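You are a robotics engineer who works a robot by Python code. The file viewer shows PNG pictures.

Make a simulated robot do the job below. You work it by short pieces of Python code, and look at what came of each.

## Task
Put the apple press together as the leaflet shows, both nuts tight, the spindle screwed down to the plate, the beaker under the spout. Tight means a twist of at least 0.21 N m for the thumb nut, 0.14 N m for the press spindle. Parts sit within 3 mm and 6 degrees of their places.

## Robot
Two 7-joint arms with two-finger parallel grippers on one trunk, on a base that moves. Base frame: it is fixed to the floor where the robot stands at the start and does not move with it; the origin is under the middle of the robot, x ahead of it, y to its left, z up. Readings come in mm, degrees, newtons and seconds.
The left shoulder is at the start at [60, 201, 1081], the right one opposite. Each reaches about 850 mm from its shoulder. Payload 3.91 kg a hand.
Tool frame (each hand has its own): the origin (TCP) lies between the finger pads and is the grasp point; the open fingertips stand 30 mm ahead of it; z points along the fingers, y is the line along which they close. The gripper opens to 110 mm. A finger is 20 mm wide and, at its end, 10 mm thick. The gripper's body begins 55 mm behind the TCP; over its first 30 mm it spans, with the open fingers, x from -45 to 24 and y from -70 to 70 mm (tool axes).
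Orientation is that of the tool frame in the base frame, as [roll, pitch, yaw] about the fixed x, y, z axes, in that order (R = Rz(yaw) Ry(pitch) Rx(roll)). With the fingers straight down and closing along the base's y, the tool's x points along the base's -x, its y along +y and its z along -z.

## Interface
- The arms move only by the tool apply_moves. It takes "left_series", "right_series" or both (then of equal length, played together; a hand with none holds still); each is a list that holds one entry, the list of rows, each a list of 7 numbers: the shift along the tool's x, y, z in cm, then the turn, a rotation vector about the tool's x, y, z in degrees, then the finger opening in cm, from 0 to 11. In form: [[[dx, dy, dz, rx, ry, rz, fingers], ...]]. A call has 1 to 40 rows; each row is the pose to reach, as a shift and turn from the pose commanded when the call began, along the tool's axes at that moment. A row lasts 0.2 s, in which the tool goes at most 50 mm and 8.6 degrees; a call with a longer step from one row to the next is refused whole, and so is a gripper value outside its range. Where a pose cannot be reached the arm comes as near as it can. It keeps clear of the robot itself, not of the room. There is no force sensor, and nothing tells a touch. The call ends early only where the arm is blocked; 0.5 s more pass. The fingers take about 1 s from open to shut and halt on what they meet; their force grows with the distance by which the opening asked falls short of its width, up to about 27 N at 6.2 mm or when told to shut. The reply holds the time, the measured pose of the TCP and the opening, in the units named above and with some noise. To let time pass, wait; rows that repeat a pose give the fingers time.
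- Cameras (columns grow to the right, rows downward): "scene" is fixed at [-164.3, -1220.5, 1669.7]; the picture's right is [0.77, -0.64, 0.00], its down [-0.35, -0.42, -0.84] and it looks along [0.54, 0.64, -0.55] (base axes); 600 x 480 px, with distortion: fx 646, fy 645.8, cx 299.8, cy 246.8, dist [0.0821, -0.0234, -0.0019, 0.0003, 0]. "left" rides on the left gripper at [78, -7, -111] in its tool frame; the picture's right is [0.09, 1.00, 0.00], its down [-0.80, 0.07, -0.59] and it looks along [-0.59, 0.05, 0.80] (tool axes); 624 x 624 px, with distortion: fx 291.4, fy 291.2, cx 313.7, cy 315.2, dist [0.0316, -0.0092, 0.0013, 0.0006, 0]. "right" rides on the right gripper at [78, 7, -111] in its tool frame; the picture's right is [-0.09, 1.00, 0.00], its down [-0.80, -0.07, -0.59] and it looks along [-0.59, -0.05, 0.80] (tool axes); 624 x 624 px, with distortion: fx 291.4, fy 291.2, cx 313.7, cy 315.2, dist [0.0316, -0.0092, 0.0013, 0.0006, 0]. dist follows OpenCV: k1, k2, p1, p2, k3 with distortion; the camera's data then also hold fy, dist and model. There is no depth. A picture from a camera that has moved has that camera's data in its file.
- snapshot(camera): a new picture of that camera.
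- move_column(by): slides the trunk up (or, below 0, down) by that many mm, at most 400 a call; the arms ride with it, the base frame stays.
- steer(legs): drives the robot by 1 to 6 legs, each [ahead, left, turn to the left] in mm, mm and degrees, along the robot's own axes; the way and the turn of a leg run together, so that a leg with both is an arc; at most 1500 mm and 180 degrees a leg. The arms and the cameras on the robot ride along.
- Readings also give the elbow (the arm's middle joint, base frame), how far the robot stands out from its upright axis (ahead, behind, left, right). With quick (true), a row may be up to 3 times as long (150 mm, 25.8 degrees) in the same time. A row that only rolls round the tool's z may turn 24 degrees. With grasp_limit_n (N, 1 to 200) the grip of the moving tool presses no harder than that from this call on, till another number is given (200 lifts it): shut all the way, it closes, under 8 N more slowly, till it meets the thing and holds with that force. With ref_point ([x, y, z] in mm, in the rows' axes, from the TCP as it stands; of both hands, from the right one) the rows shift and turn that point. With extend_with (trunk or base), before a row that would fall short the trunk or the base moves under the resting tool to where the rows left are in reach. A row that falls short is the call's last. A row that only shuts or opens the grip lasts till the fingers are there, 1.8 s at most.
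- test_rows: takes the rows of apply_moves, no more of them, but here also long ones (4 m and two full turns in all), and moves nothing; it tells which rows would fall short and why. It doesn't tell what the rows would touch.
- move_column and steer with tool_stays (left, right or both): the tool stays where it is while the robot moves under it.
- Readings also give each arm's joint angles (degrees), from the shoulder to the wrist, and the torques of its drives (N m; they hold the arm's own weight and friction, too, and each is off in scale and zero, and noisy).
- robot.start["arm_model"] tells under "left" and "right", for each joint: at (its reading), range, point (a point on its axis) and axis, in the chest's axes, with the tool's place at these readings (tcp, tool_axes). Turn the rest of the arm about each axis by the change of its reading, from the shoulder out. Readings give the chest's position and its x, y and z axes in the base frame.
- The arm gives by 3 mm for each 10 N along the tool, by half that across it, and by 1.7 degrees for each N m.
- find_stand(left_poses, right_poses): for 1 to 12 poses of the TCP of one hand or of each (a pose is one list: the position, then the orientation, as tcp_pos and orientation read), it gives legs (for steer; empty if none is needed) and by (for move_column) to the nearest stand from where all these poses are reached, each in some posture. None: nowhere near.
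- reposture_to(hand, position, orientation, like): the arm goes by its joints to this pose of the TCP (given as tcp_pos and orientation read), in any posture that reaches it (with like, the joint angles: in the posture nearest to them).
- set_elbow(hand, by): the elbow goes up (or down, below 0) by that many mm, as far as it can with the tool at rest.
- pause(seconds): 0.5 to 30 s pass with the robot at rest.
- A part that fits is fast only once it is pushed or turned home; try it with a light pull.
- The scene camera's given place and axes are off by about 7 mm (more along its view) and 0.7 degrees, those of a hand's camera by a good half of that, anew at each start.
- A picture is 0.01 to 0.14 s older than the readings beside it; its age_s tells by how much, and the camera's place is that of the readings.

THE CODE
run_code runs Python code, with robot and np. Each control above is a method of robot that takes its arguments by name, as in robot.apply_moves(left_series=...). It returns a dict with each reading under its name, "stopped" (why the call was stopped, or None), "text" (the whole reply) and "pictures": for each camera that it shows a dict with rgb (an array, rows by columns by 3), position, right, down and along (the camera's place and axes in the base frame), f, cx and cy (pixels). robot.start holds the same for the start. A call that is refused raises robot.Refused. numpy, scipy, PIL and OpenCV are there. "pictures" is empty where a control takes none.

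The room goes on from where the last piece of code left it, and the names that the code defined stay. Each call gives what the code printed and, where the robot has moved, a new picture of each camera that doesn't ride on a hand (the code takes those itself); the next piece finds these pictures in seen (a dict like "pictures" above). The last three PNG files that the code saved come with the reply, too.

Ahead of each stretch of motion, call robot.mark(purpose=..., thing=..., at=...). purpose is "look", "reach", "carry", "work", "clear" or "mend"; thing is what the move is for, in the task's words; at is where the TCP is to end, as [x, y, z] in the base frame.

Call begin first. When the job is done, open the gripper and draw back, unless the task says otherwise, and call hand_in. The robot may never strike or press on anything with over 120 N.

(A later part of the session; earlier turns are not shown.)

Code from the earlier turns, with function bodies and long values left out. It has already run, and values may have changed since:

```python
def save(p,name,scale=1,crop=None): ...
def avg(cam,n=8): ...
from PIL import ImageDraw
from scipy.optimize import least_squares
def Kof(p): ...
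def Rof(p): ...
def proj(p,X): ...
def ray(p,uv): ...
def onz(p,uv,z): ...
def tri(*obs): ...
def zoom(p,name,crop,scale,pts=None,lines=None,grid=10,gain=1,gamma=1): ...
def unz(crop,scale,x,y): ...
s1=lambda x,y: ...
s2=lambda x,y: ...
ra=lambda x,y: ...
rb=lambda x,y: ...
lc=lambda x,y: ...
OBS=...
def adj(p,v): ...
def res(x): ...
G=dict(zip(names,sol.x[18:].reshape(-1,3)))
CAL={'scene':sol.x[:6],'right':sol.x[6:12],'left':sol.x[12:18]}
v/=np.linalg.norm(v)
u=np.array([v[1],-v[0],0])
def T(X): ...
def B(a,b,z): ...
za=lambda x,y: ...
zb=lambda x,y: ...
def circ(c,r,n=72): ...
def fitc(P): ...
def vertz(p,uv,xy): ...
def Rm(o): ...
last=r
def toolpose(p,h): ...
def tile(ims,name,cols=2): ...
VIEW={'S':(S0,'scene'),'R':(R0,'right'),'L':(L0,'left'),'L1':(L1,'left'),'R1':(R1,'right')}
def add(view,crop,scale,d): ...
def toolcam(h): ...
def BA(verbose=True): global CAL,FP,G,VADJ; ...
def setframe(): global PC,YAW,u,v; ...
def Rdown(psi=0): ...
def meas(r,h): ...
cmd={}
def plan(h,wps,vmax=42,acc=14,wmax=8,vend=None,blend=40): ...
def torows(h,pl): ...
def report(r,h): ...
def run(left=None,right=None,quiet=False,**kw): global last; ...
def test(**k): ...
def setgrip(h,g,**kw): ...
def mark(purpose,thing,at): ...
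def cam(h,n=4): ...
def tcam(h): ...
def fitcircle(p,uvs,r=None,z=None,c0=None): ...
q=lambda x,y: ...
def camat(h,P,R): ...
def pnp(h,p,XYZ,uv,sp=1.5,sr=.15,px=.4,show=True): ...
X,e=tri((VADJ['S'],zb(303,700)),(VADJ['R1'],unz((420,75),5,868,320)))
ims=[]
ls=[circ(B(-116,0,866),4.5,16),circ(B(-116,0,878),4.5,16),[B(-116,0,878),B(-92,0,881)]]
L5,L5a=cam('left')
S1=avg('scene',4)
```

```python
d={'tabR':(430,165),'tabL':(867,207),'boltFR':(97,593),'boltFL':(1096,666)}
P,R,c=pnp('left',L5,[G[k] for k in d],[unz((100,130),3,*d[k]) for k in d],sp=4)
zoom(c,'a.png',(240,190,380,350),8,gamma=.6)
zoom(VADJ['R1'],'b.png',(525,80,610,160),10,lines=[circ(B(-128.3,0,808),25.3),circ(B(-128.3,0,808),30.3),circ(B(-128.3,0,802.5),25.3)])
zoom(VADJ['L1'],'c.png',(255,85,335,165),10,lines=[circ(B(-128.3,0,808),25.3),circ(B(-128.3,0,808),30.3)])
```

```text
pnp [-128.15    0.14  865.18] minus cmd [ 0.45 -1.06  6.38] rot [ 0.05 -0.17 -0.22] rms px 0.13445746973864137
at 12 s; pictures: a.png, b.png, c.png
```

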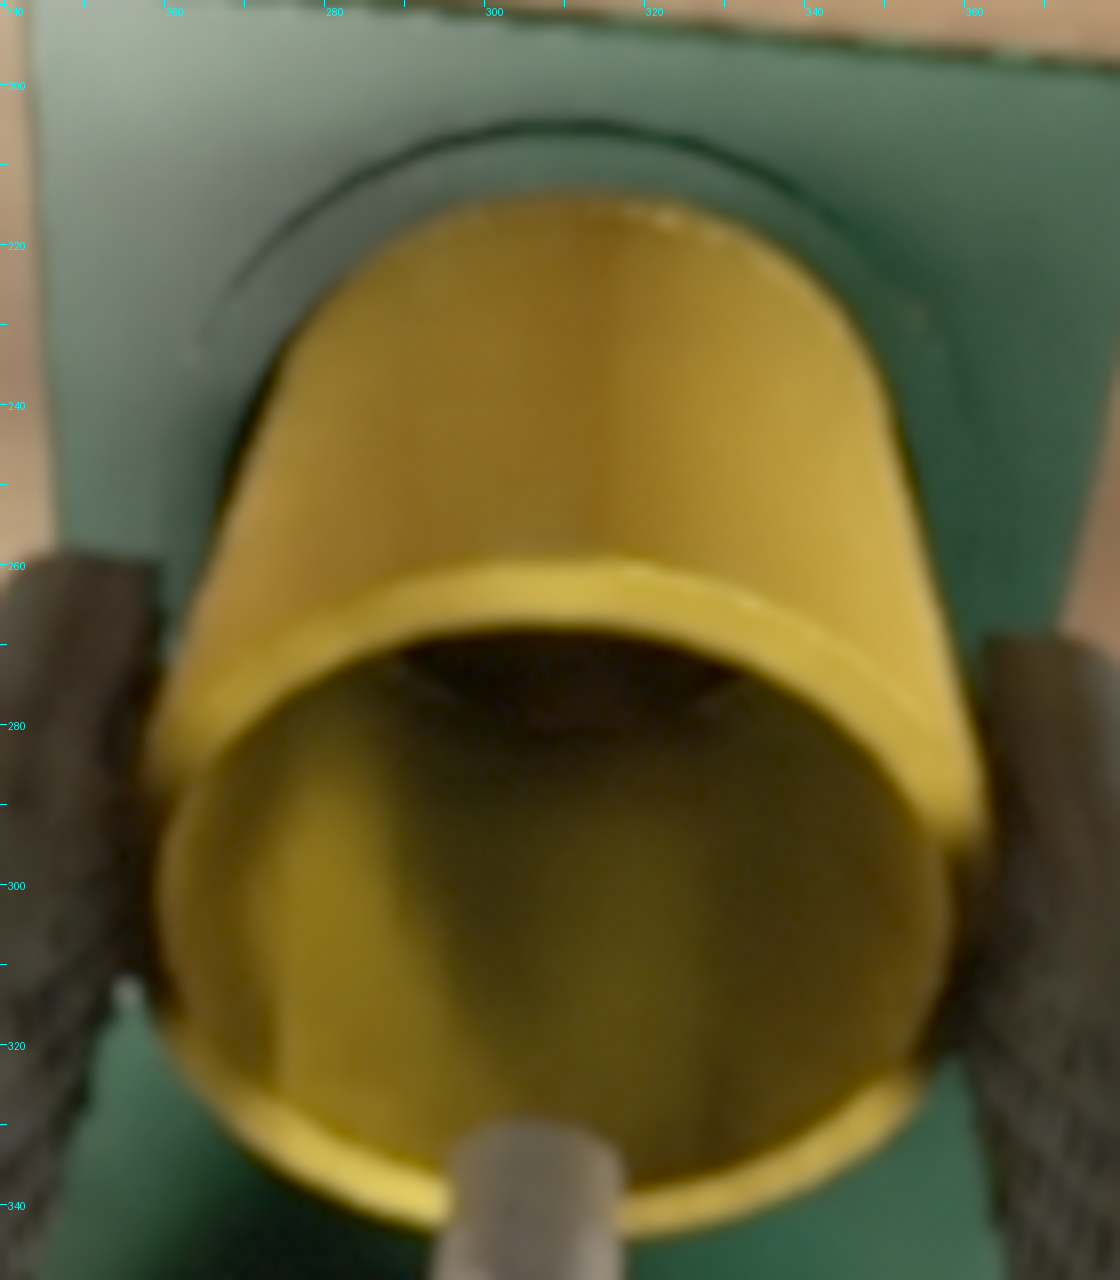

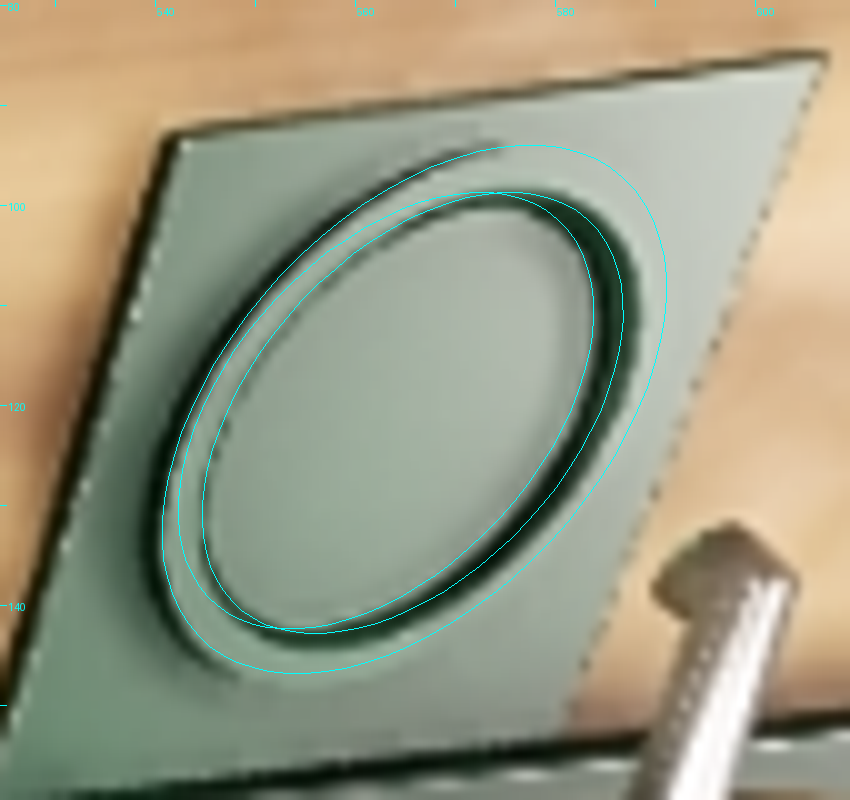

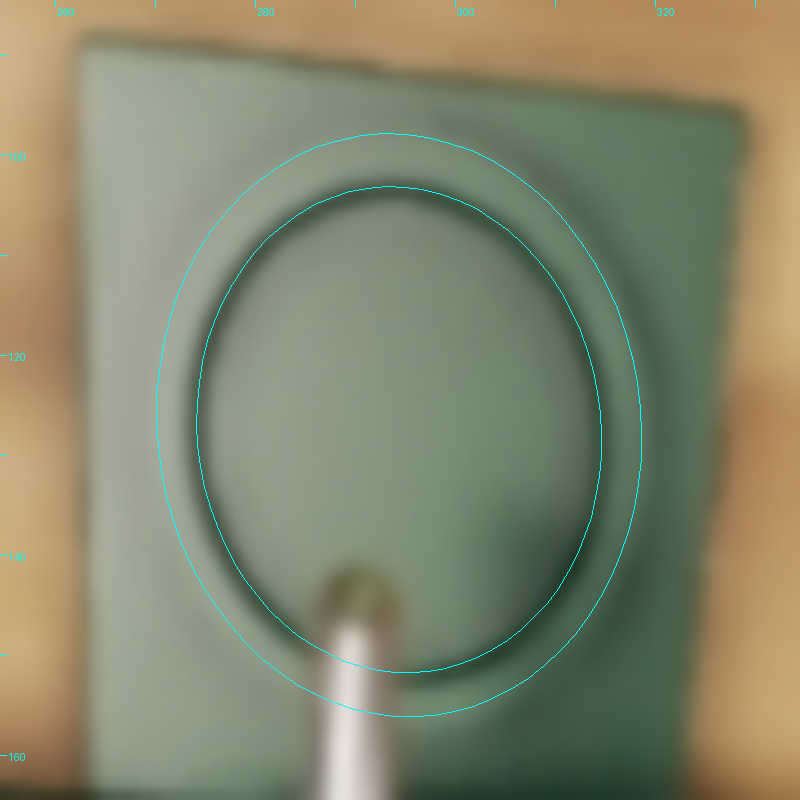

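```python
def circ3(c,n,r,N=180):
    n=np.array(n,float); n/=np.linalg.norm(n); a=np.cross(n,[0,1,0]); a/=np.linalg.norm(a); b=np.cross(n,a); t=np.linspace(0,2*np.pi,N+1)
    return np.array(c)+r*(np.cos(t)[:,None]*a+np.sin(t)[:,None]*b)
def dpoly(Q,pts):
    A=Q[:-1]; D=np.diff(Q,axis=0); out=[]
    for p in pts:
        t=np.clip(((p-A)*D).sum(1)/np.maximum((D*D).sum(1),1e-12),0,1); w=p-(A+t[:,None]*D); dd=np.linalg.norm(w,axis=1); k=dd.argmin()
        out.append(dd[k]*np.sign(D[k,0]*w[k,1]-D[k,1]*w[k,0]))
    return np.array(out)
q=lambda x,y:unz((240,190),8,x,y)
rimo=np.array([q(570,557),q(350,600),q(800,610),q(920,700),q(230,700),q(650,1238),q(400,1220),q(250,1135),q(850,1165),q(170,1030)])
rimi=np.array([q(560,630),q(160,920),q(950,930),q(300,700),q(800,700),q(700,1187),q(350,1160)])
bot=np.array([q(580,187),q(450,210),q(350,265),q(720,210),q(830,295)])
def f(x,show=False):
    top=B(x[0],x[1],x[2]); n=np.array([0,0,1.])+x[3]*u+x[4]*v; n/=np.linalg.norm(n); b=top-52*n
    if show: print('top',T(top),'bottom',T(b),'tilt',np.degrees(x[3:5]),x[5:])
    return np.r_[dpoly(proj(c,circ3(top,n,26)),rimo),dpoly(proj(c,circ3(top,n,x[5])),rimi),dpoly(proj(c,circ3(b,n,x[6])),bot),x[4]*50]
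s=least_squares(f,[-128,0,859,0.05,0,23,24]); print(f(s.x,True))
```

```text
top [-125.97    0.92  859.11] bottom [-131.2     0.52  807.38] tilt [5.79 0.43] [22.62 24.21]
[ 1.15  0.65  1.19  0.55 -2.02  0.06  0.45 -0.32 -0.25 -1.51 -1.03  2.52  0.03 -0.13 -1.5  -0.51  0.53 -0.34 -0.34  0.22  0.53 -0.08  0.38]
at 12 s; pictures: none, as the robot has not moved
```

```python
mark("mend","beaker",B(-128,0,861))
Rl=cmd['left'][1]
r=run(left=[(B(-127.5,.8,865.5),Rl,0),(B(-125,.8,866),Rl,0),(B(-125,.8,863),Rl,0),(B(-126.5,.8,860.5),Rl,0),(B(-128.3,.8,859.5),Rl,0)])
L5,L5a=cam('left'); print(T(toolpose(L5,'left')[0]))
zoom(L5a,'a.png',(200,170,420,360),5,gamma=.6,lines=[circ(B(-128.3,0,808),30.3)])
```

```text
rows 5 clock 13.6
left T=[-128.03   -1.77  863.8 ] psi=-0.2 err=[ 0.27 -2.57  4.3 ] rot=[ 0.2  -0.   -0.22] grip=51.1 q=[-44.3, 50.0, -10.7, 116.8, -17.7, 26.9, 53.4] tq=[-2.75, -9.64, 0.14, -1.54, 0.04, -0.56, 0.02]
[-127.46   -0.76  864.14]
at 14 s; pictures: scene, a.png
```

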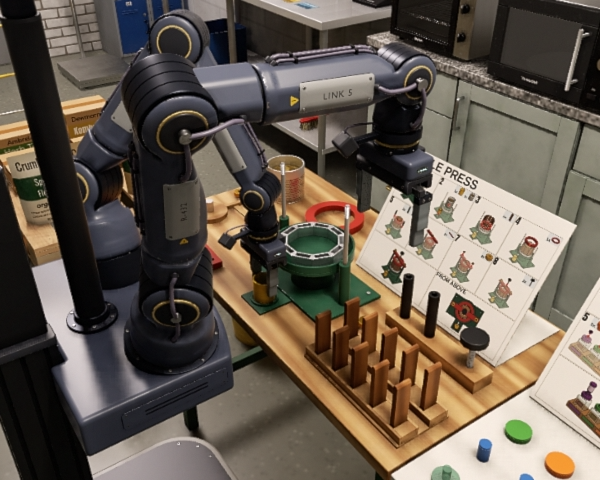

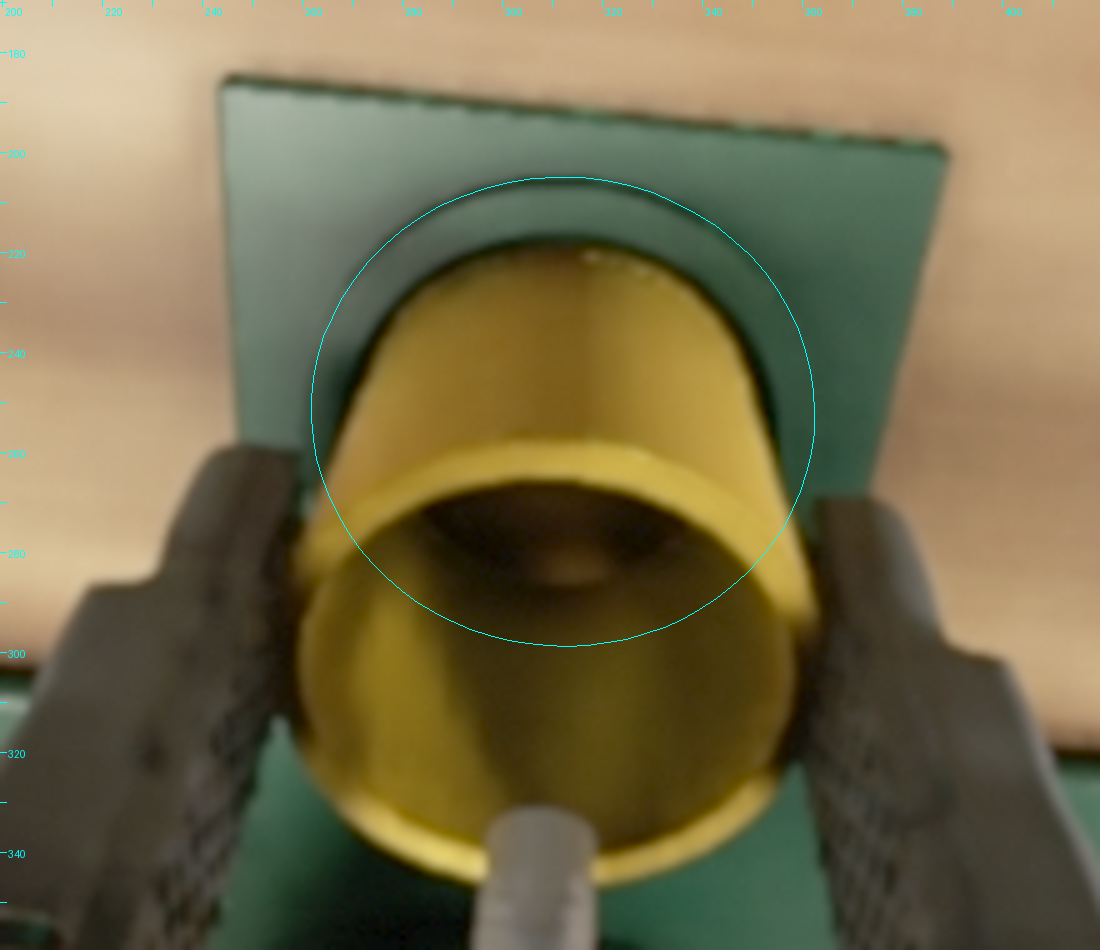

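```python
mark("clear","beaker",B(-128,0,930))
r=run(left=[(B(-128.3,.3,862),Rl,56),(B(-128.3,.3,863),Rl,68),(B(-128.3,.3,863),Rl,74)])
L6,L6a=cam('left')
zoom(L6a,'a.png',(200,170,420,360),5,gamma=.6,lines=[circ(B(-128.3,0,808),30.3),circ(B(-128.3,0,855),26)])
Sa=VADJ['S']
top=[za(124,205),za(335,108),za(547,205),za(335,300),za(190,135),za(480,275)]
topL=[unz((390,80),4,*x) for x in [(520,1066),(610,1125),(555,1203),(450,1080),(585,1082)]]
def f(x): return np.r_[dpoly(proj(Sa,circ(x[:3],x[3],180)),np.array(top)),dpoly(proj(VADJ['L1'],circ(x[:3],x[3],180)),np.array(topL))]
s=least_squares(f,np.r_[B(175,377,897),53]); print(T(s.x[:3]),s.x[3],s.fun)
BAG=s.x[:3]
```

```text
rows 3 clock 14.9
left T=[-125.73   -0.81  863.4 ] psi=0.1 err=[ 2.57 -1.11  0.4 ] rot=[0.2  0.1  0.08] grip=73.9 q=[-44.4, 49.9, -10.8, 117.0, -17.6, 27.0, 53.5] tq=[-3.63, -12.5, 1.07, -1.66, 0.17, 0.0, 0.0]
[172.45 370.26 900.68] 52.499013398030684 [-0.14  0.42  0.04  0.14  0.31  0.26  0.27 -0.14 -0.31 -0.57  0.25]
at 15 s; pictures: scene, a.png
```

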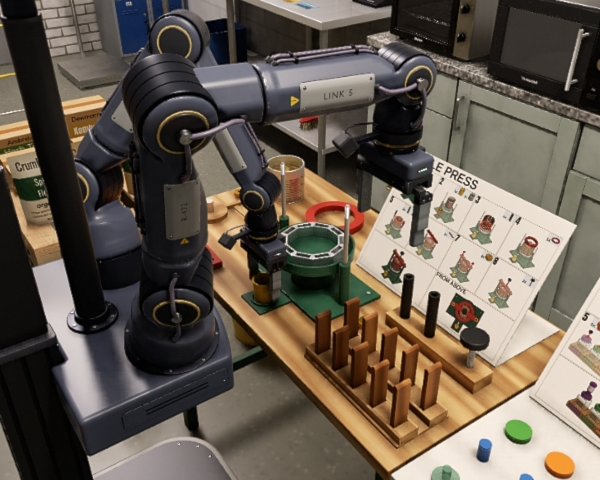

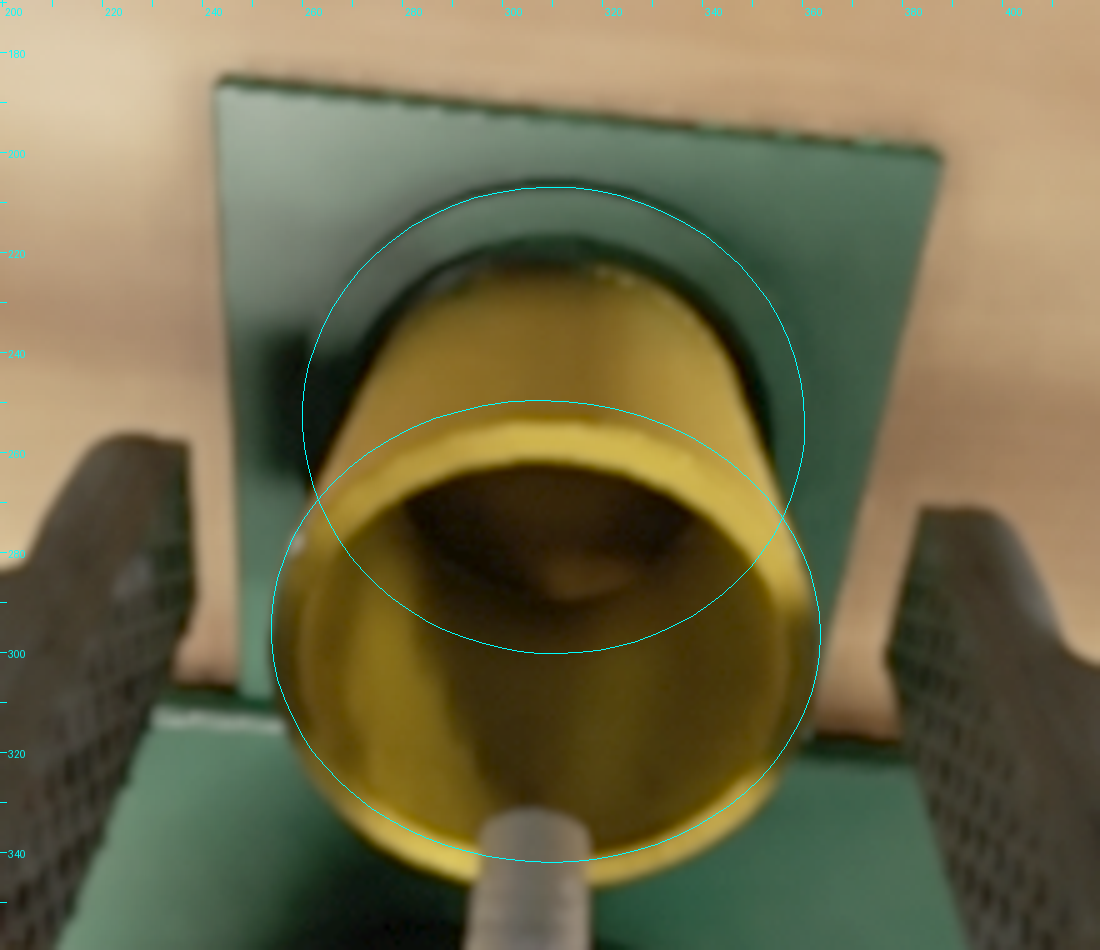

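```python
bg=T(BAG)
pl=plan('left',[dict(p=B(-130,0,935),b=22,g=80),dict(p=B(-115,250,1000),g=100,b=110),dict(p=B(bg[0]-5,bg[1],1000),g=110,b=30),dict(p=B(bg[0],bg[1],955))],vmax=46)
for P,R,g in pl: print(T(P),round(g))
t=test(left=pl)
if 'every row' in t['text']:
    mark("reach","pulp bag",B(bg[0],bg[1],905))
    r=run(left=pl)
    L7,L7a=cam('left'); print(T(toolpose(L7,'left')[0]))
    zoom(L7a,'a.png',(0,0,624,400),2.2,grid=20,lines=[circ(BAG,52.5)],pts=[G[k] for k in ('nutL','knob')])
```

```text
[-128.61    0.25  876.14] 75
[-129.23    0.14  902.44] 77
[-129.21   12.79  937.22] 81
[-126.67   55.55  949.44] 84
[-124.08   98.66  960.65] 88
[-121.49  141.77  971.86] 91
[-114.82  184.5   982.5 ] 95
[-97.66 224.59 991.25] 99
[-69.49 258.47 997.09] 101
[-33.04 283.87 999.73] 103
[   7.62  302.21 1000.  ] 104
[  48.67  319.68 1000.  ] 106
[  89.72  337.16 1000.  ] 107
[ 130.77  354.64 1000.  ] 109
[163.61 368.15 990.07] 110
[171.14 370.26 966.76] 110
[172.45 370.26 955.  ] 110
every row is in reach
rows 17 clock 18.8
left T=[174.18 369.15 955.  ] psi=-0.1 err=[ 1.73 -1.11  0.  ] rot=[ 0.1  -0.2  -0.12] grip=110.1 q=[6.3, 55.4, -16.0, 47.0, -6.5, 73.3, -13.2] tq=[-7.1, -20.33, 0.63, -5.32, 0.09, -0.06, 0.06]
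[173.38 370.97 956.46]
at 19 s; pictures: scene, a.png
```

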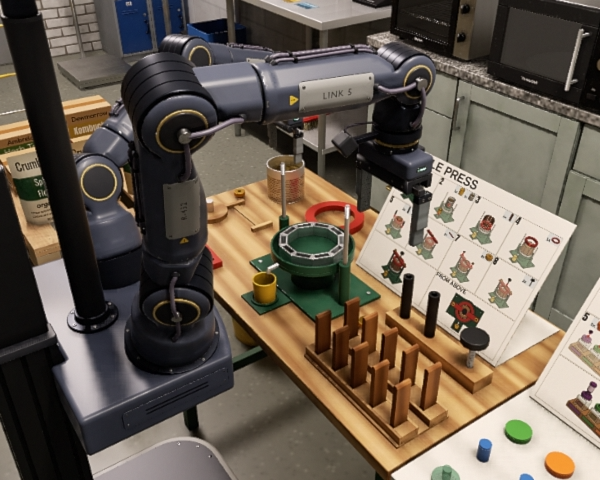

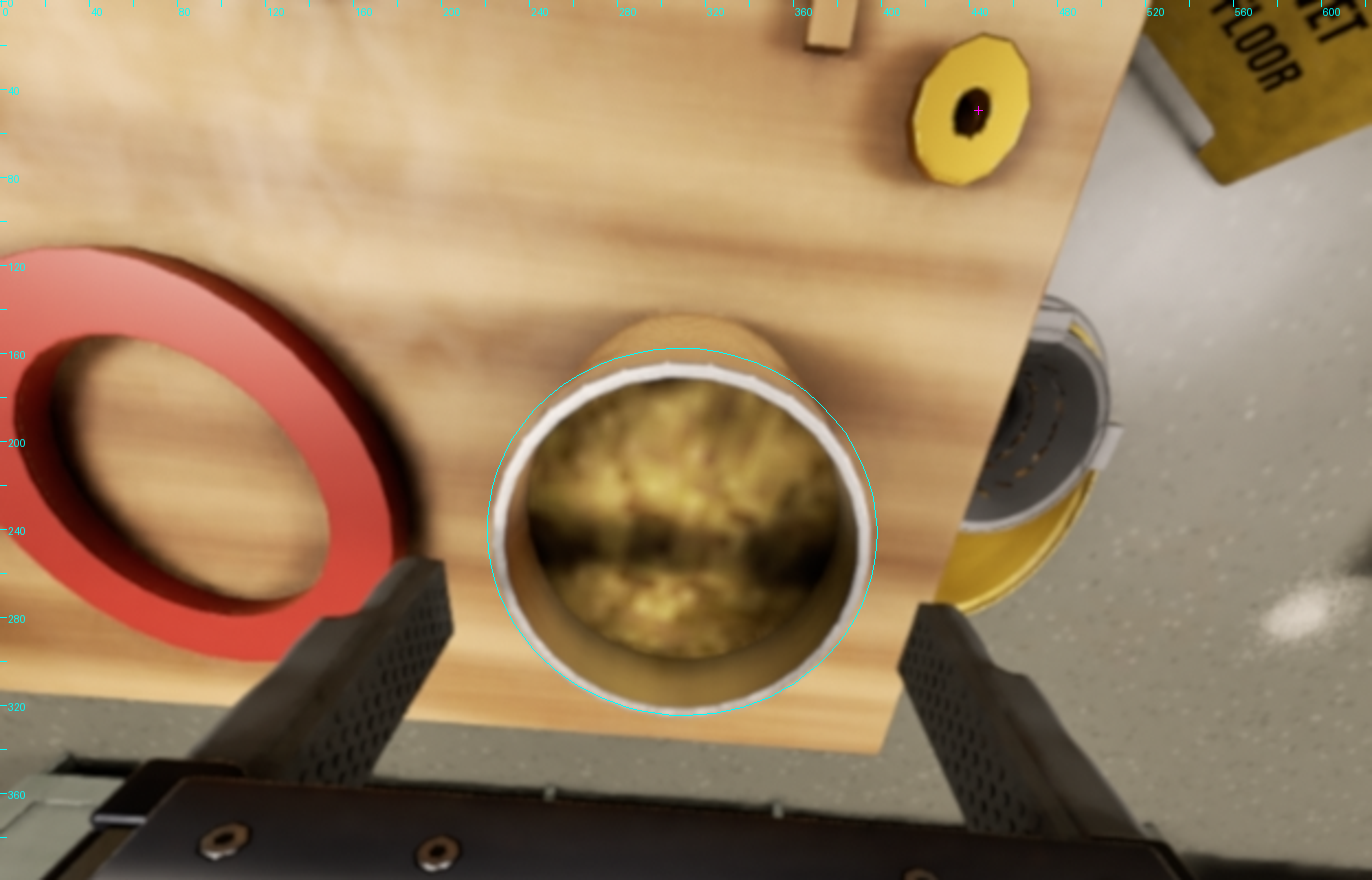

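```python
from scipy.ndimage import map_coordinates, gaussian_filter
def edges(p,curve,rng=3,sign=0,ch=None,minm=4,sm=.5):
    """edge points near the projected curve (closed or open); sign +1: gets brighter along the left normal"""
    Q=proj(p,curve); D=np.gradient(Q,axis=0); D/=np.linalg.norm(D,axis=1,keepdims=True); Nn=np.c_[D[:,1],-D[:,0]]
    img=p['rgb'].astype(float); chans=[gaussian_filter(img@np.array(ch),sm)] if ch is not None else [gaussian_filter(img[...,k],sm) for k in range(3)]
    ts=np.arange(-rng,rng+.01,.1); out=[]
    for q_,n in zip(Q,Nn):
        if not(3<q_[0]<img.shape[1]-4 and 3<q_[1]<img.shape[0]-4): continue
        pts=q_+ts[:,None]*n
        pr=np.array([map_coordinates(c_,[pts[:,1],pts[:,0]],order=3,prefilter=False) for c_ in chans]); gr=np.gradient(pr,.1,axis=1)
        m=np.linalg.norm(gr,axis=0) if sign==0 else sign*gr.sum(0)
        k=m.argmax()
        if 0<k<len(ts)-1 and m[k]>minm: out.append(pts[k])
    return np.array(out)
def overlay(im,crop,scale,uv,col=(255,0,255)):
    d=ImageDraw.Draw(im)
    for a,b in uv:
        x,y=(a-crop[0]+.5)*scale,(b-crop[1]+.5)*scale; d.ellipse([x-1.5,y-1.5,x+1.5,y+1.5],fill=col)
    return im
VIEW['L7']=(L7,'left'); add('L7',(0,0),2.2,{'nutL':(971.5,112)})
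P,R,c7=pnp('left',L7,[G['nutL']],[OBS['nutL']['L7']],sp=.7,px=1.5)
q=lambda x,y:unz((0,0),2.2,x,y)
e7=np.array([q(*x) for x in [(680,362),(494,540),(873,540),(683,716),(545,418),(818,418),(545,655),(820,660)]])
cc,rr,_=fitcircle(c7,e7,z=898); e7=edges(c7,circ(cc,rr,60),2)
def f(x): return np.r_[dpoly(proj(Sa,circ(x[:3],x[3],180)),np.array(top)),dpoly(proj(VADJ['L1'],circ(x[:3],x[3],180)),np.array(topL)),dpoly(proj(c7,circ(x[:3],x[3],180)),e7)*.5]
s=least_squares(f,np.r_[BAG,52],loss='soft_l1',f_scale=.5); print(T(s.x[:3]),s.x[3],s.fun[:12],s.fun[12:].std()); BAG=s.x[:3]; BAGR=s.x[3]
print('in tool',R.T@(BAG-P))
crop=(210,130,410,340); im=zoom(c7,None,crop,5,lines=[circ(BAG,BAGR),circ(BAG*[1,1,0]+[0,0,800],BAGR)]); overlay(im,crop,5,e7).save('a.png')
```

```text
pnp [173.04 370.96 955.74] minus cmd [0.6  0.7  0.74] rot [ 0.22 -0.1  -0.17] rms px 2.0153028455610444
[173.72 370.5  899.91] 51.17665249051503 [0.71 0.74 0.19 0.26 0.8  0.31 1.21 1.39 0.37 0.12 1.66 0.08] 0.1683723262118791
in tool [-0.58 -0.67 55.83]
at 19 s; pictures: a.png
```

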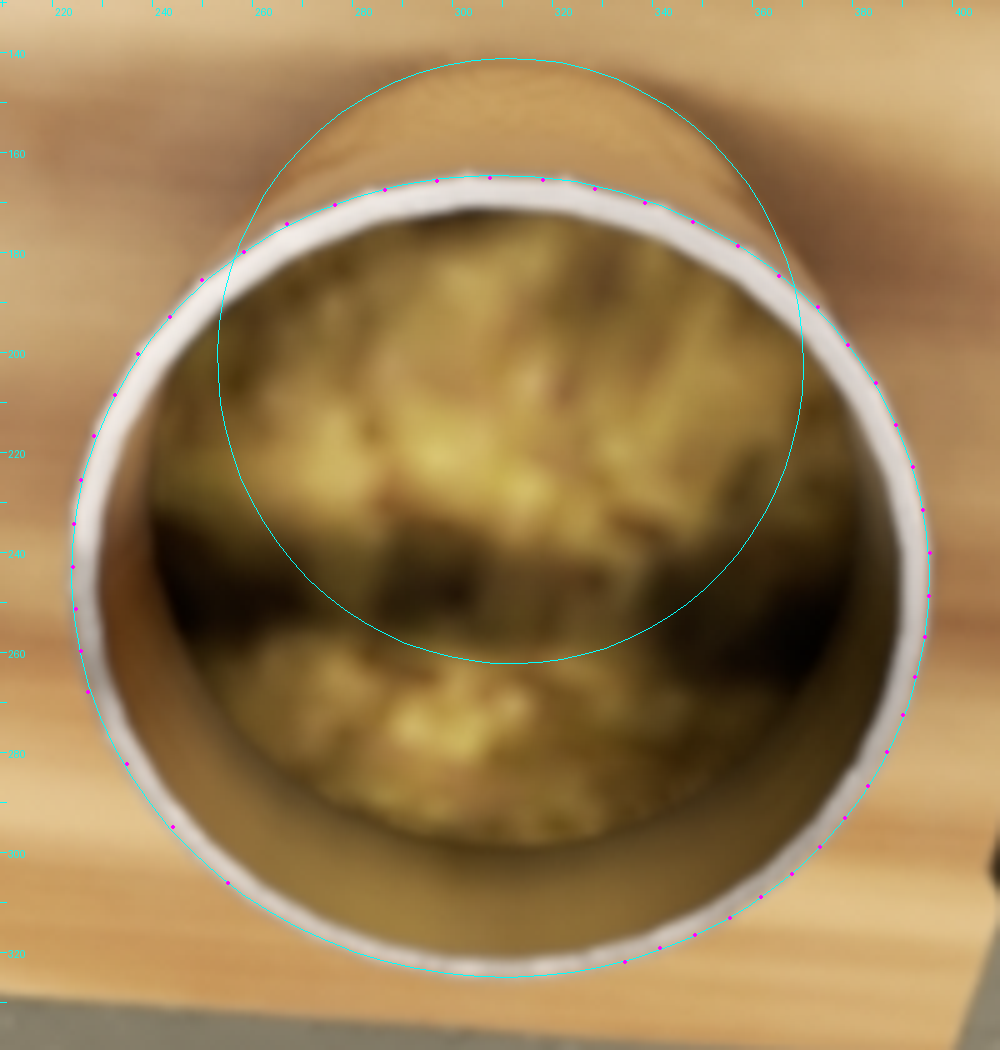

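```python
r=run(left=plan('left',[dict(p=B(173.0,369.7,899))],vmax=24))
r=setgrip('left',0,grasp_limit_n=200)
L8,L8a=cam('left'); print(T(toolpose(L8,'left')[0]))
zoom(L8a,'a.png',(130,130,500,400),3,grid=20,lines=[circ(BAG,BAGR),circ(BAG*[1,1,0]+[0,0,800],BAGR)])
# hoop from the way in
ho=np.array([q(*x) for x in [(80,247),(200,278),(300,360),(370,470),(392,550),(260,660),(130,632),(20,545)]])
hi=np.array([q(*x) for x in [(110,335),(14,410),(330,540),(240,615),(260,400),(80,530)]])
hoS=np.array([za(551,780),za(870,617),za(1203,790),za(1050,932),za(650,670),za(1100,670)]); hiS=np.array([za(655,780),za(870,667),za(1098,790),za(950,888),za(740,690)])
def f(x): return np.r_[dpoly(proj(Sa,circ(x[:3],x[3],180)),hoS),dpoly(proj(Sa,circ(x[:3],x[4],180)),hiS),dpoly(proj(c7,circ(x[:3],x[3],180)),ho)*.5,dpoly(proj(c7,circ(x[:3],x[4],180)),hi)*.5]
s=least_squares(f,np.r_[B(200,183,815),77,52],loss='soft_l1',f_scale=.5); print(T(s.x[:3]),s.x[3:],s.fun); HOOP=s.x[:3]
```

```text
rows 4 clock 20.6
left T=[174.16 369.35 899.2 ] psi=-0.1 err=[ 1.16 -0.35  0.2 ] rot=[ 0.1  -0.2  -0.12] grip=110.1 q=[8.0, 59.3, -15.7, 49.5, -6.4, 66.5, -13.1] tq=[-7.14, -20.32, 0.49, -4.89, 0.13, 0.1, 0.08]
rows 1 clock 21.7
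left T=[174.27 369.26 899.5 ] psi=-0.1 err=[ 1.27 -0.44  0.5 ] rot=[ 0.1  -0.1  -0.12] grip=103.0 q=[8.0, 59.4, -15.7, 49.2, -6.4, 66.9, -13.1] tq=[-7.25, -20.36, 0.7, -4.89, 0.11, -0.07, 0.01]
[173.67 369.98 901.14]
[199.01 179.52 818.36] [76.95 52.94] [ 0.03  0.52  0.23  0.33 -0.49  0.23 -0.25  0.33 -0.07 -0.25  0.08 -0.13  1.34 -0.1  -1.3  -0.13 -0.32  1.14 -0.16 -0.18  0.14  0.14  0.03  0.74
 -1.87]
at 22 s; pictures: scene, a.png
```

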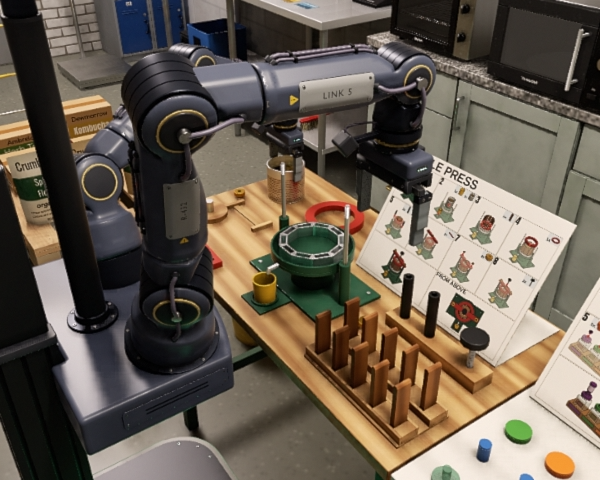

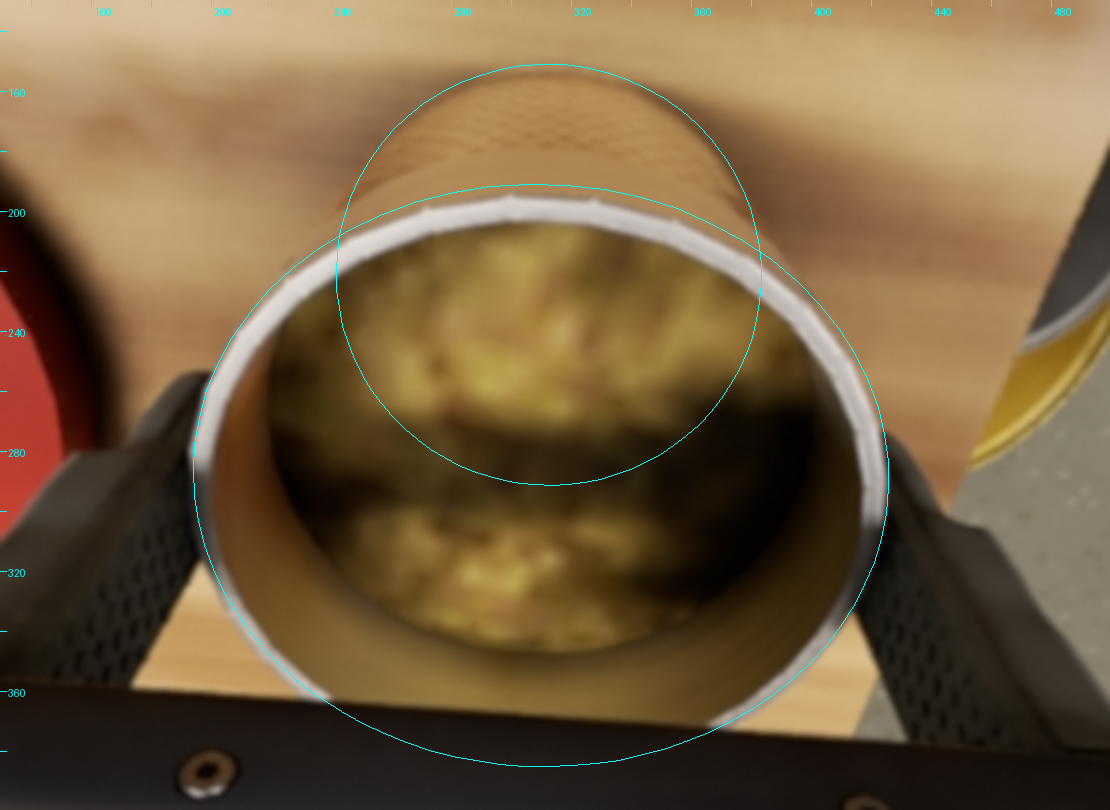

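```python
def onv(p,uv,vv):
    d=ray(p,uv)[0]; t=(vv-T(p['position'])[1])/(d@v); return T(p['position']+t*d)
lb=T(onz(Sa,(357,264),800)); print('leaflet',lb,onv(Sa,(413,146),lb[1]))
pl=plan('left',[dict(p=B(171,366,965),b=35),dict(p=B(135,170,1032),b=60),dict(p=B(95,30,1035),b=50),dict(p=B(-0.5,0.5,1024))],vmax=42,acc=11)
for P,R,g in pl: print(T(P),round(g))
mark("carry","pulp bag",B(0,0,988))
r=run(left=pl)
L9,L9a=cam('left'); print(T(toolpose(L9,'left')[0]))
zoom(L9a,'a.png',(100,30,530,400),3,grid=20,pts=[G[k] for k in G if k[:4] in('slot','bolt','tabL','tabR')])
```

```text
leaflet [125.29  -9.   800.  ] [ 269.08   -9.   1065.54]
[172.7  369.15 908.82] 0
[172.11 368.05 928.38] 0
[170.17 360.27 956.24] 0
[164.39 330.03 977.3 ] 0
[157.62 293.17 989.9 ] 0
[ 150.85  256.3  1002.5 ] 0
[ 144.06  219.42 1015.04] 0
[ 136.3   181.98 1025.09] 0
[ 127.14  144.02 1031.19] 0
[ 116.7   105.96 1033.37] 0
[ 105.38   68.09 1034.12] 0
[  83.63   35.49 1033.15] 0
[  51.8    16.75 1030.02] 0
[  25.12    8.41 1026.95] 0
[   7.68    3.03 1024.94] 0
[  -0.5    0.5 1024. ] 0
rows 16 clock 25.9
left T=[   1.95   -0.74 1023.9 ] psi=-0.0 err=[ 2.45 -1.24 -0.1 ] rot=[ 0.1  -0.1  -0.02] grip=0.0 q=[-41.1, 41.0, -14.2, 87.0, -9.2, 63.2, 34.6] tq=[-4.36, -13.82, 0.94, -4.87, 0.18, -0.03, 0.05]
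[  -0.09   -0.56 1024.6 ]
at 26 s; pictures: scene, a.png
```

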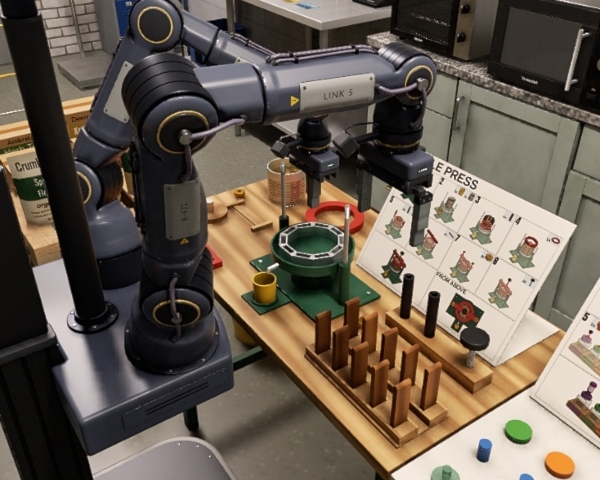

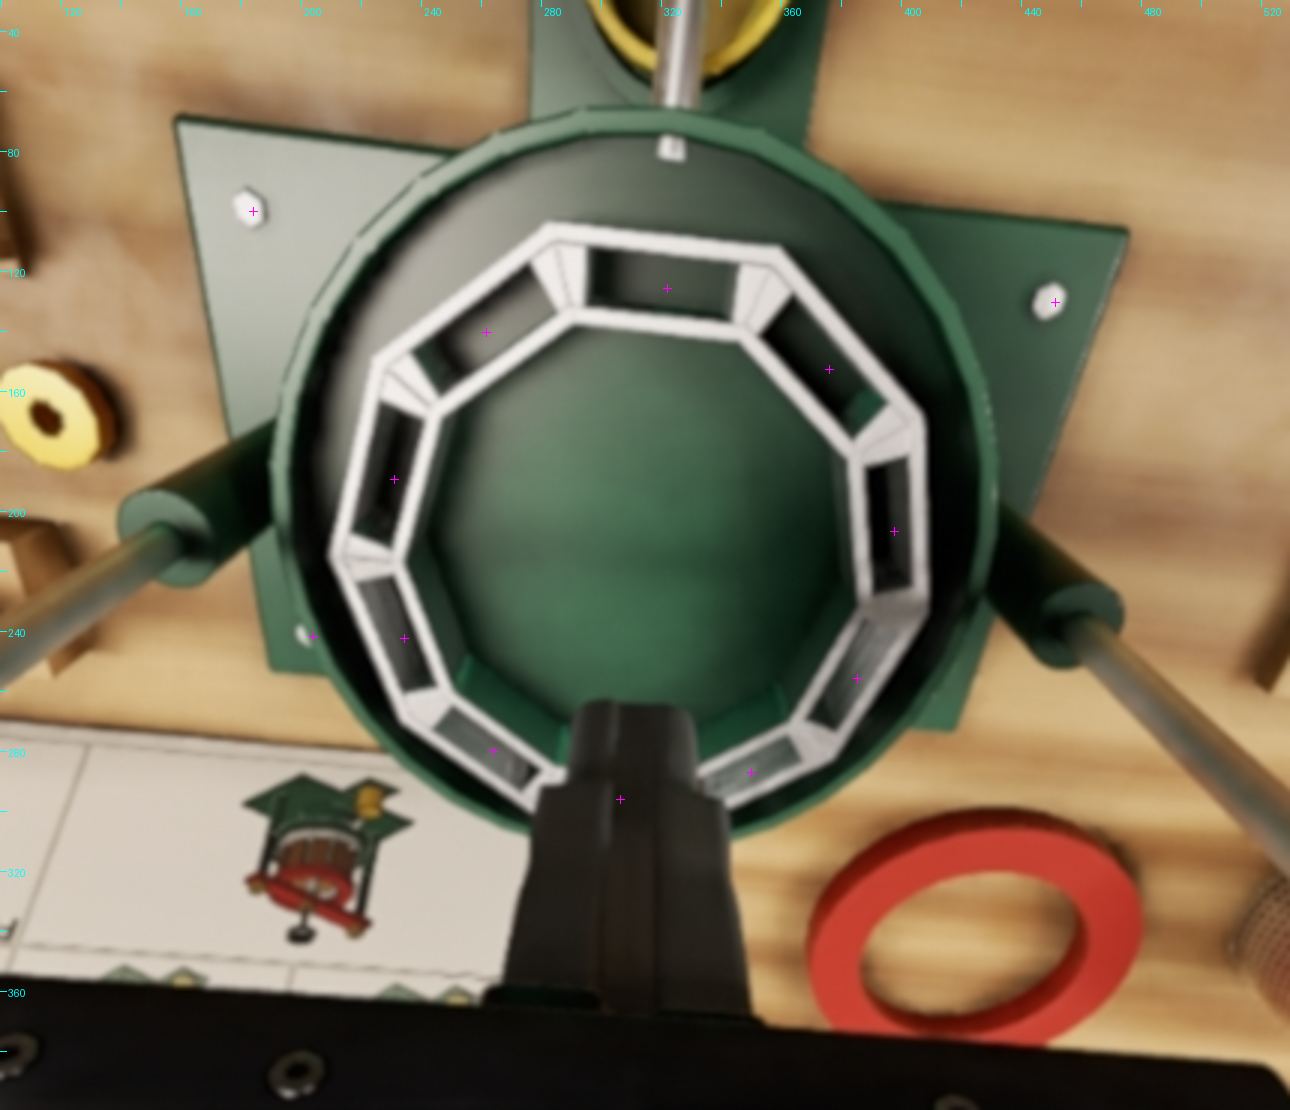

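```python
S2=avg('scene',8); S2a=adj(S2,CAL['scene'])
ls=[circ(BAG,BAGR),circ(BAG*[1,1,0]+[0,0,800],BAGR)]
tile([zoom(Sa,None,(255,145,315,210),11,lines=ls),zoom(S2a,None,(255,145,315,210),11,lines=ls)],'a.png')
zoom(L9a,'b.png',(480,280,624,400),7,lines=ls)
zoom(L8a,'c.png',(150,170,470,390),4.5,gamma=.6)
print(last['text'])
```

```text
clock: 25.9
left_tcp_pos: [634.6, -338.1, 1023.9]
left_orientation: [179.9, 0.1, 173.6]
left_grip_width: 0.0
left_joint angles: [-41.1, 41.0, -14.2, 87.0, -9.2, 63.2, 34.6]
left_joint torques: [-4.36, -13.82, 0.94, -4.87, 0.18, -0.03, 0.05]
left_elbow: [421.9, -153.4, 1369.9]
right_tcp_pos: [485.2, -674.8, 1188.4]
right_orientation: [179.8, 0.0, 173.2]
right_grip_width: 110.0
right_joint angles: [26.3, -3.8, 17.4, 91.7, -18.6, 88.8, -8.9]
right_joint torques: [-2.61, -10.78, 2.11, -5.79, 0.01, 0.06, -0.01]
right_elbow: [183.3, -590.4, 1402.2]
left joints allow a turn about the tool's z of: [230.0, -190.0]
trunk travel left (down, up): [-525.0, 65.0]
robot x, y, heading: [176.0, -278.8, -6.5]
stands out: [512.0, 287.0, 298.0, 428.0]
chest position: [180.5, -279.2, 1080.8]
chest axes: [[0.9931, -0.1171, -0.0015], [0.1171, 0.9931, 0.0009], [0.0014, -0.001, 1.0]]
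at 26 s; pictures: a.png, b.png, c.png
```

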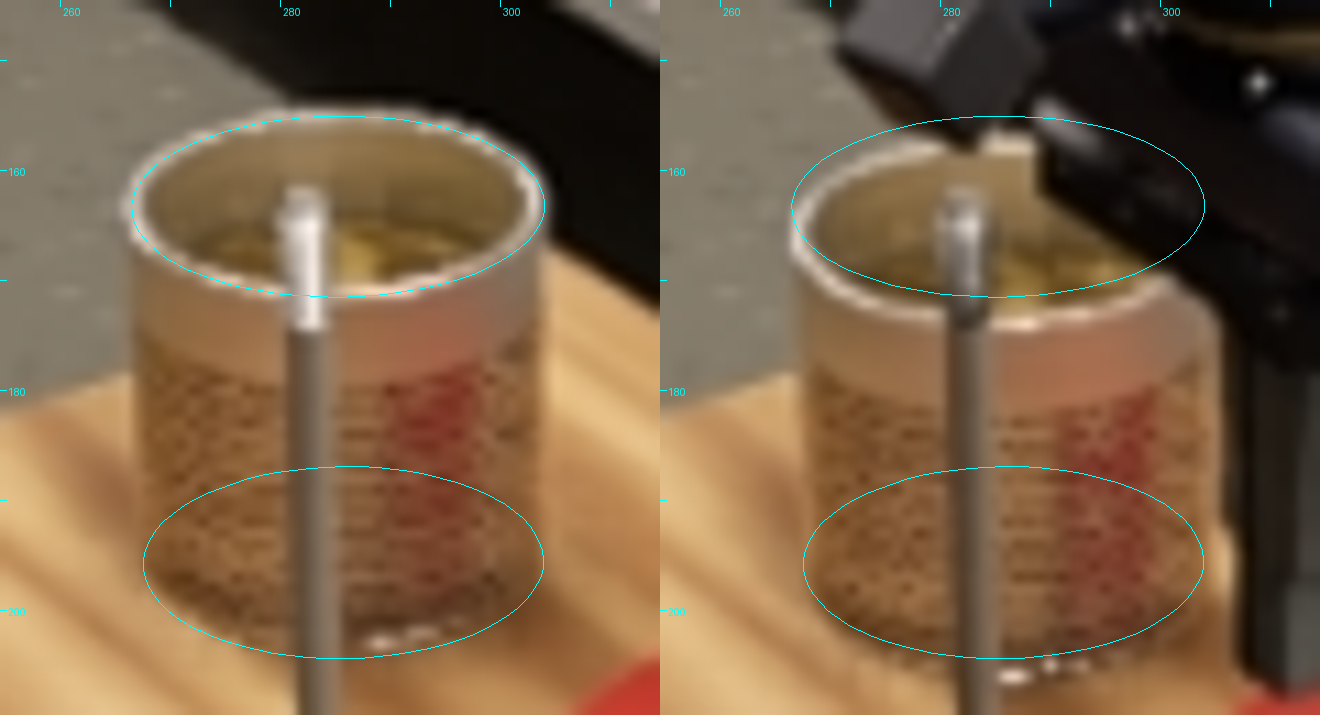

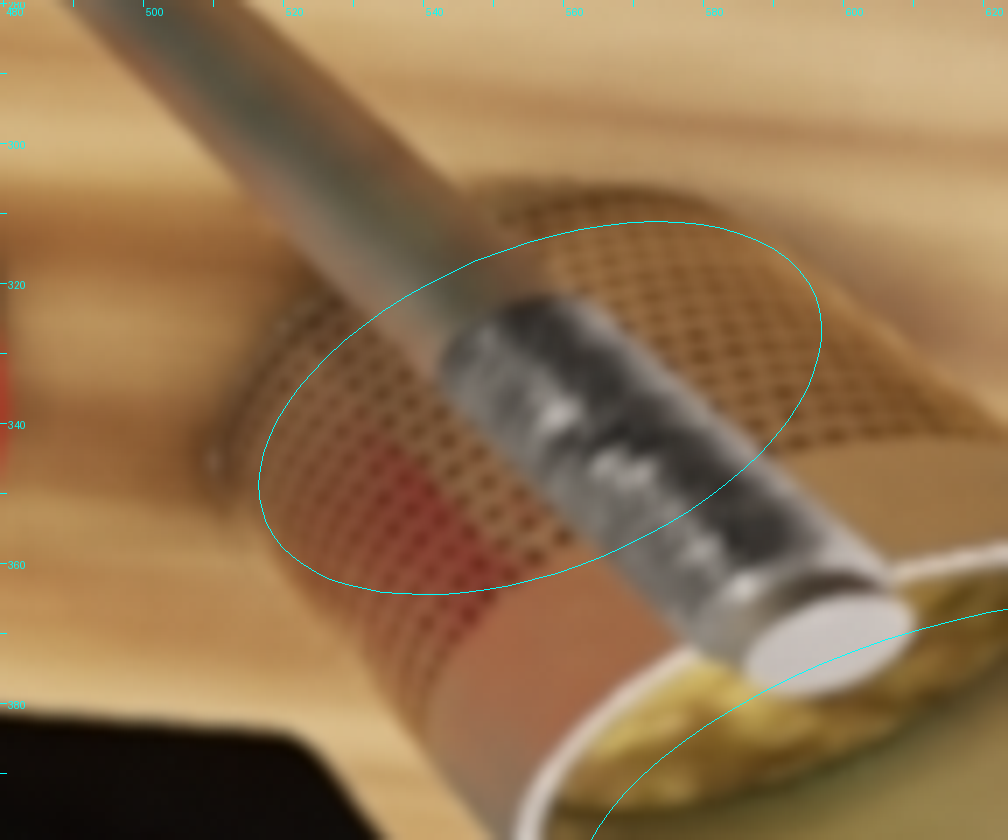

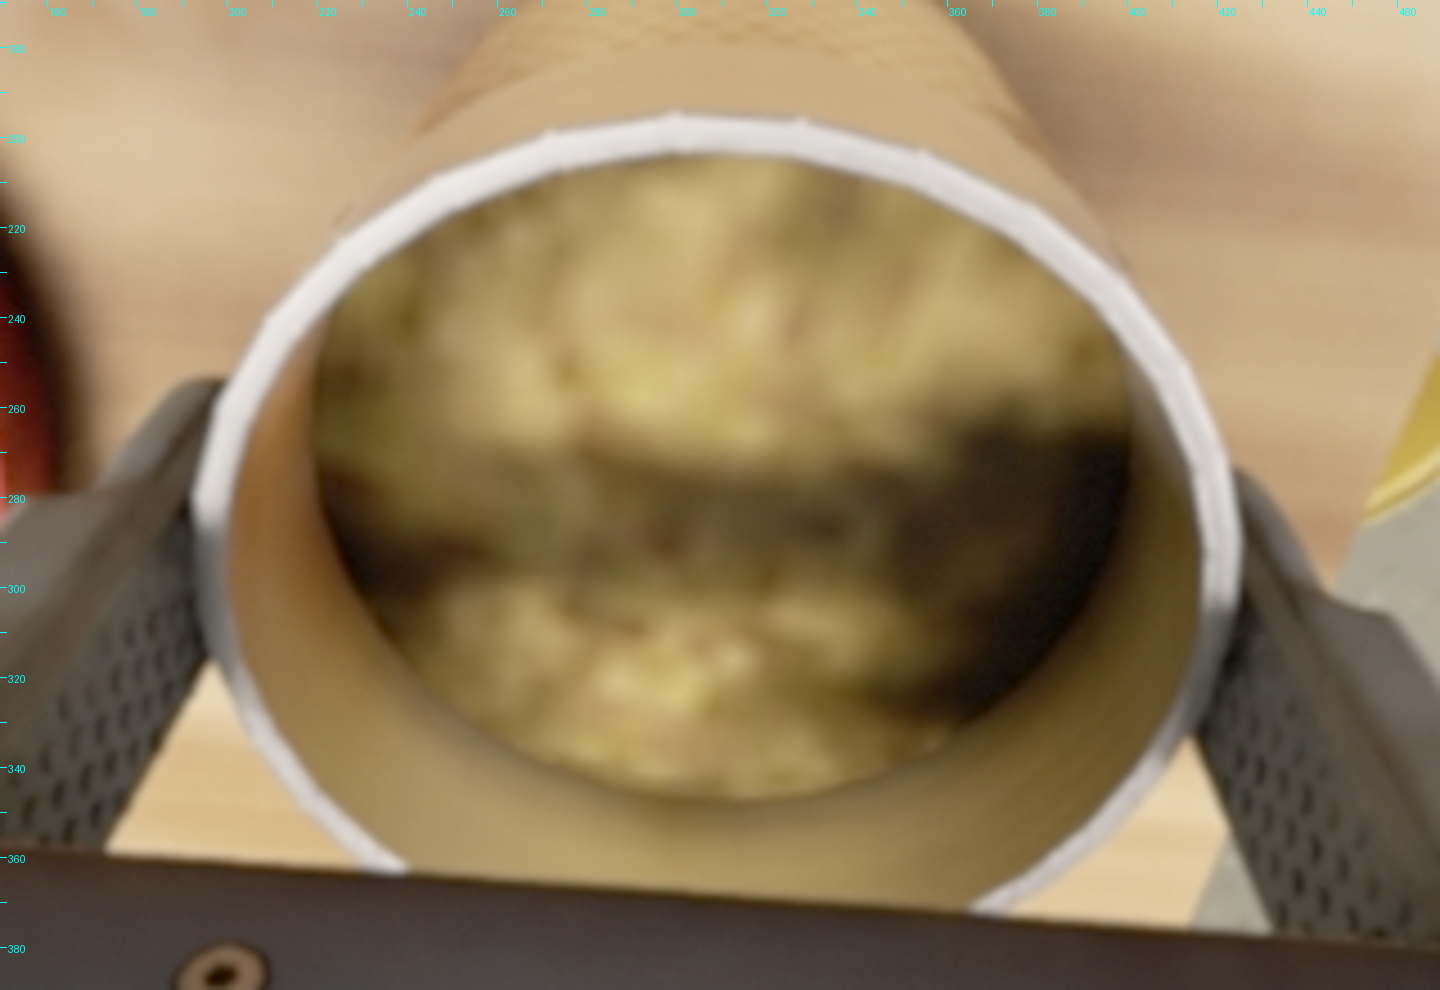

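```python
VIEW['L9']=(L9,'left'); add('L9',(100,30),3,{'boltFR':(249,208),'boltFL':(1050,301)})
topS=np.array([unz((255,145),11,x-660,y) for x,y in [(791,235),(830,288),(920,320),(1020,328),(1120,306),(860,165),(1000,137)]])
topL=np.array([unz((480,280),7,*x) for x in [(515,830),(560,745),(640,680),(900,572),(1000,542)]])
def f(x): return np.r_[dpoly(proj(S2a,circ([x[0],x[1],BAG[2]],52,180)),topS),dpoly(proj(L9a,circ([x[0],x[1],BAG[2]],52,180)),topL)*.5]
s=least_squares(f,BAG[:2]); BAG2=np.r_[s.x,BAG[2]]; print(T(BAG2),s.fun)
bg=T(BAG2)
pl=plan('left',[dict(p=B(95,50,1045),b=50,g=25),dict(p=B(bg[0]-5,bg[1]-20,1010),g=110,b=50),dict(p=B(bg[0],bg[1],955))],vmax=46)
mark("mend","pulp bag",B(bg[0],bg[1],870))
r=run(left=pl)
L10,L10a=cam('left'); print(T(toolpose(L10,'left')[0]))
zoom(L10a,'a.png',(0,0,624,400),2.2,grid=20,lines=[circ(BAG2,BAGR)],pts=[G[k] for k in ('nutL','knob')])
```

```text
[165.32 355.42 899.91] [ 0.12 -0.31 -0.34 -0.22 -0.74  0.4   0.63  0.29  0.48  0.27 -0.13  0.7 ]
rows 13 clock 29.6
left T=[168.05 355.59 955.8 ] psi=-0.2 err=[2.72 0.16 0.8 ] rot=[ 0.2  -0.3  -0.22] grip=110.0 q=[5.0, 53.5, -15.1, 51.4, -7.9, 71.1, -11.2] tq=[-7.02, -18.68, 0.91, -5.49, 0.21, 0.08, 0.06]
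[166.95 355.8  957.36]
at 30 s; pictures: scene, a.png
```

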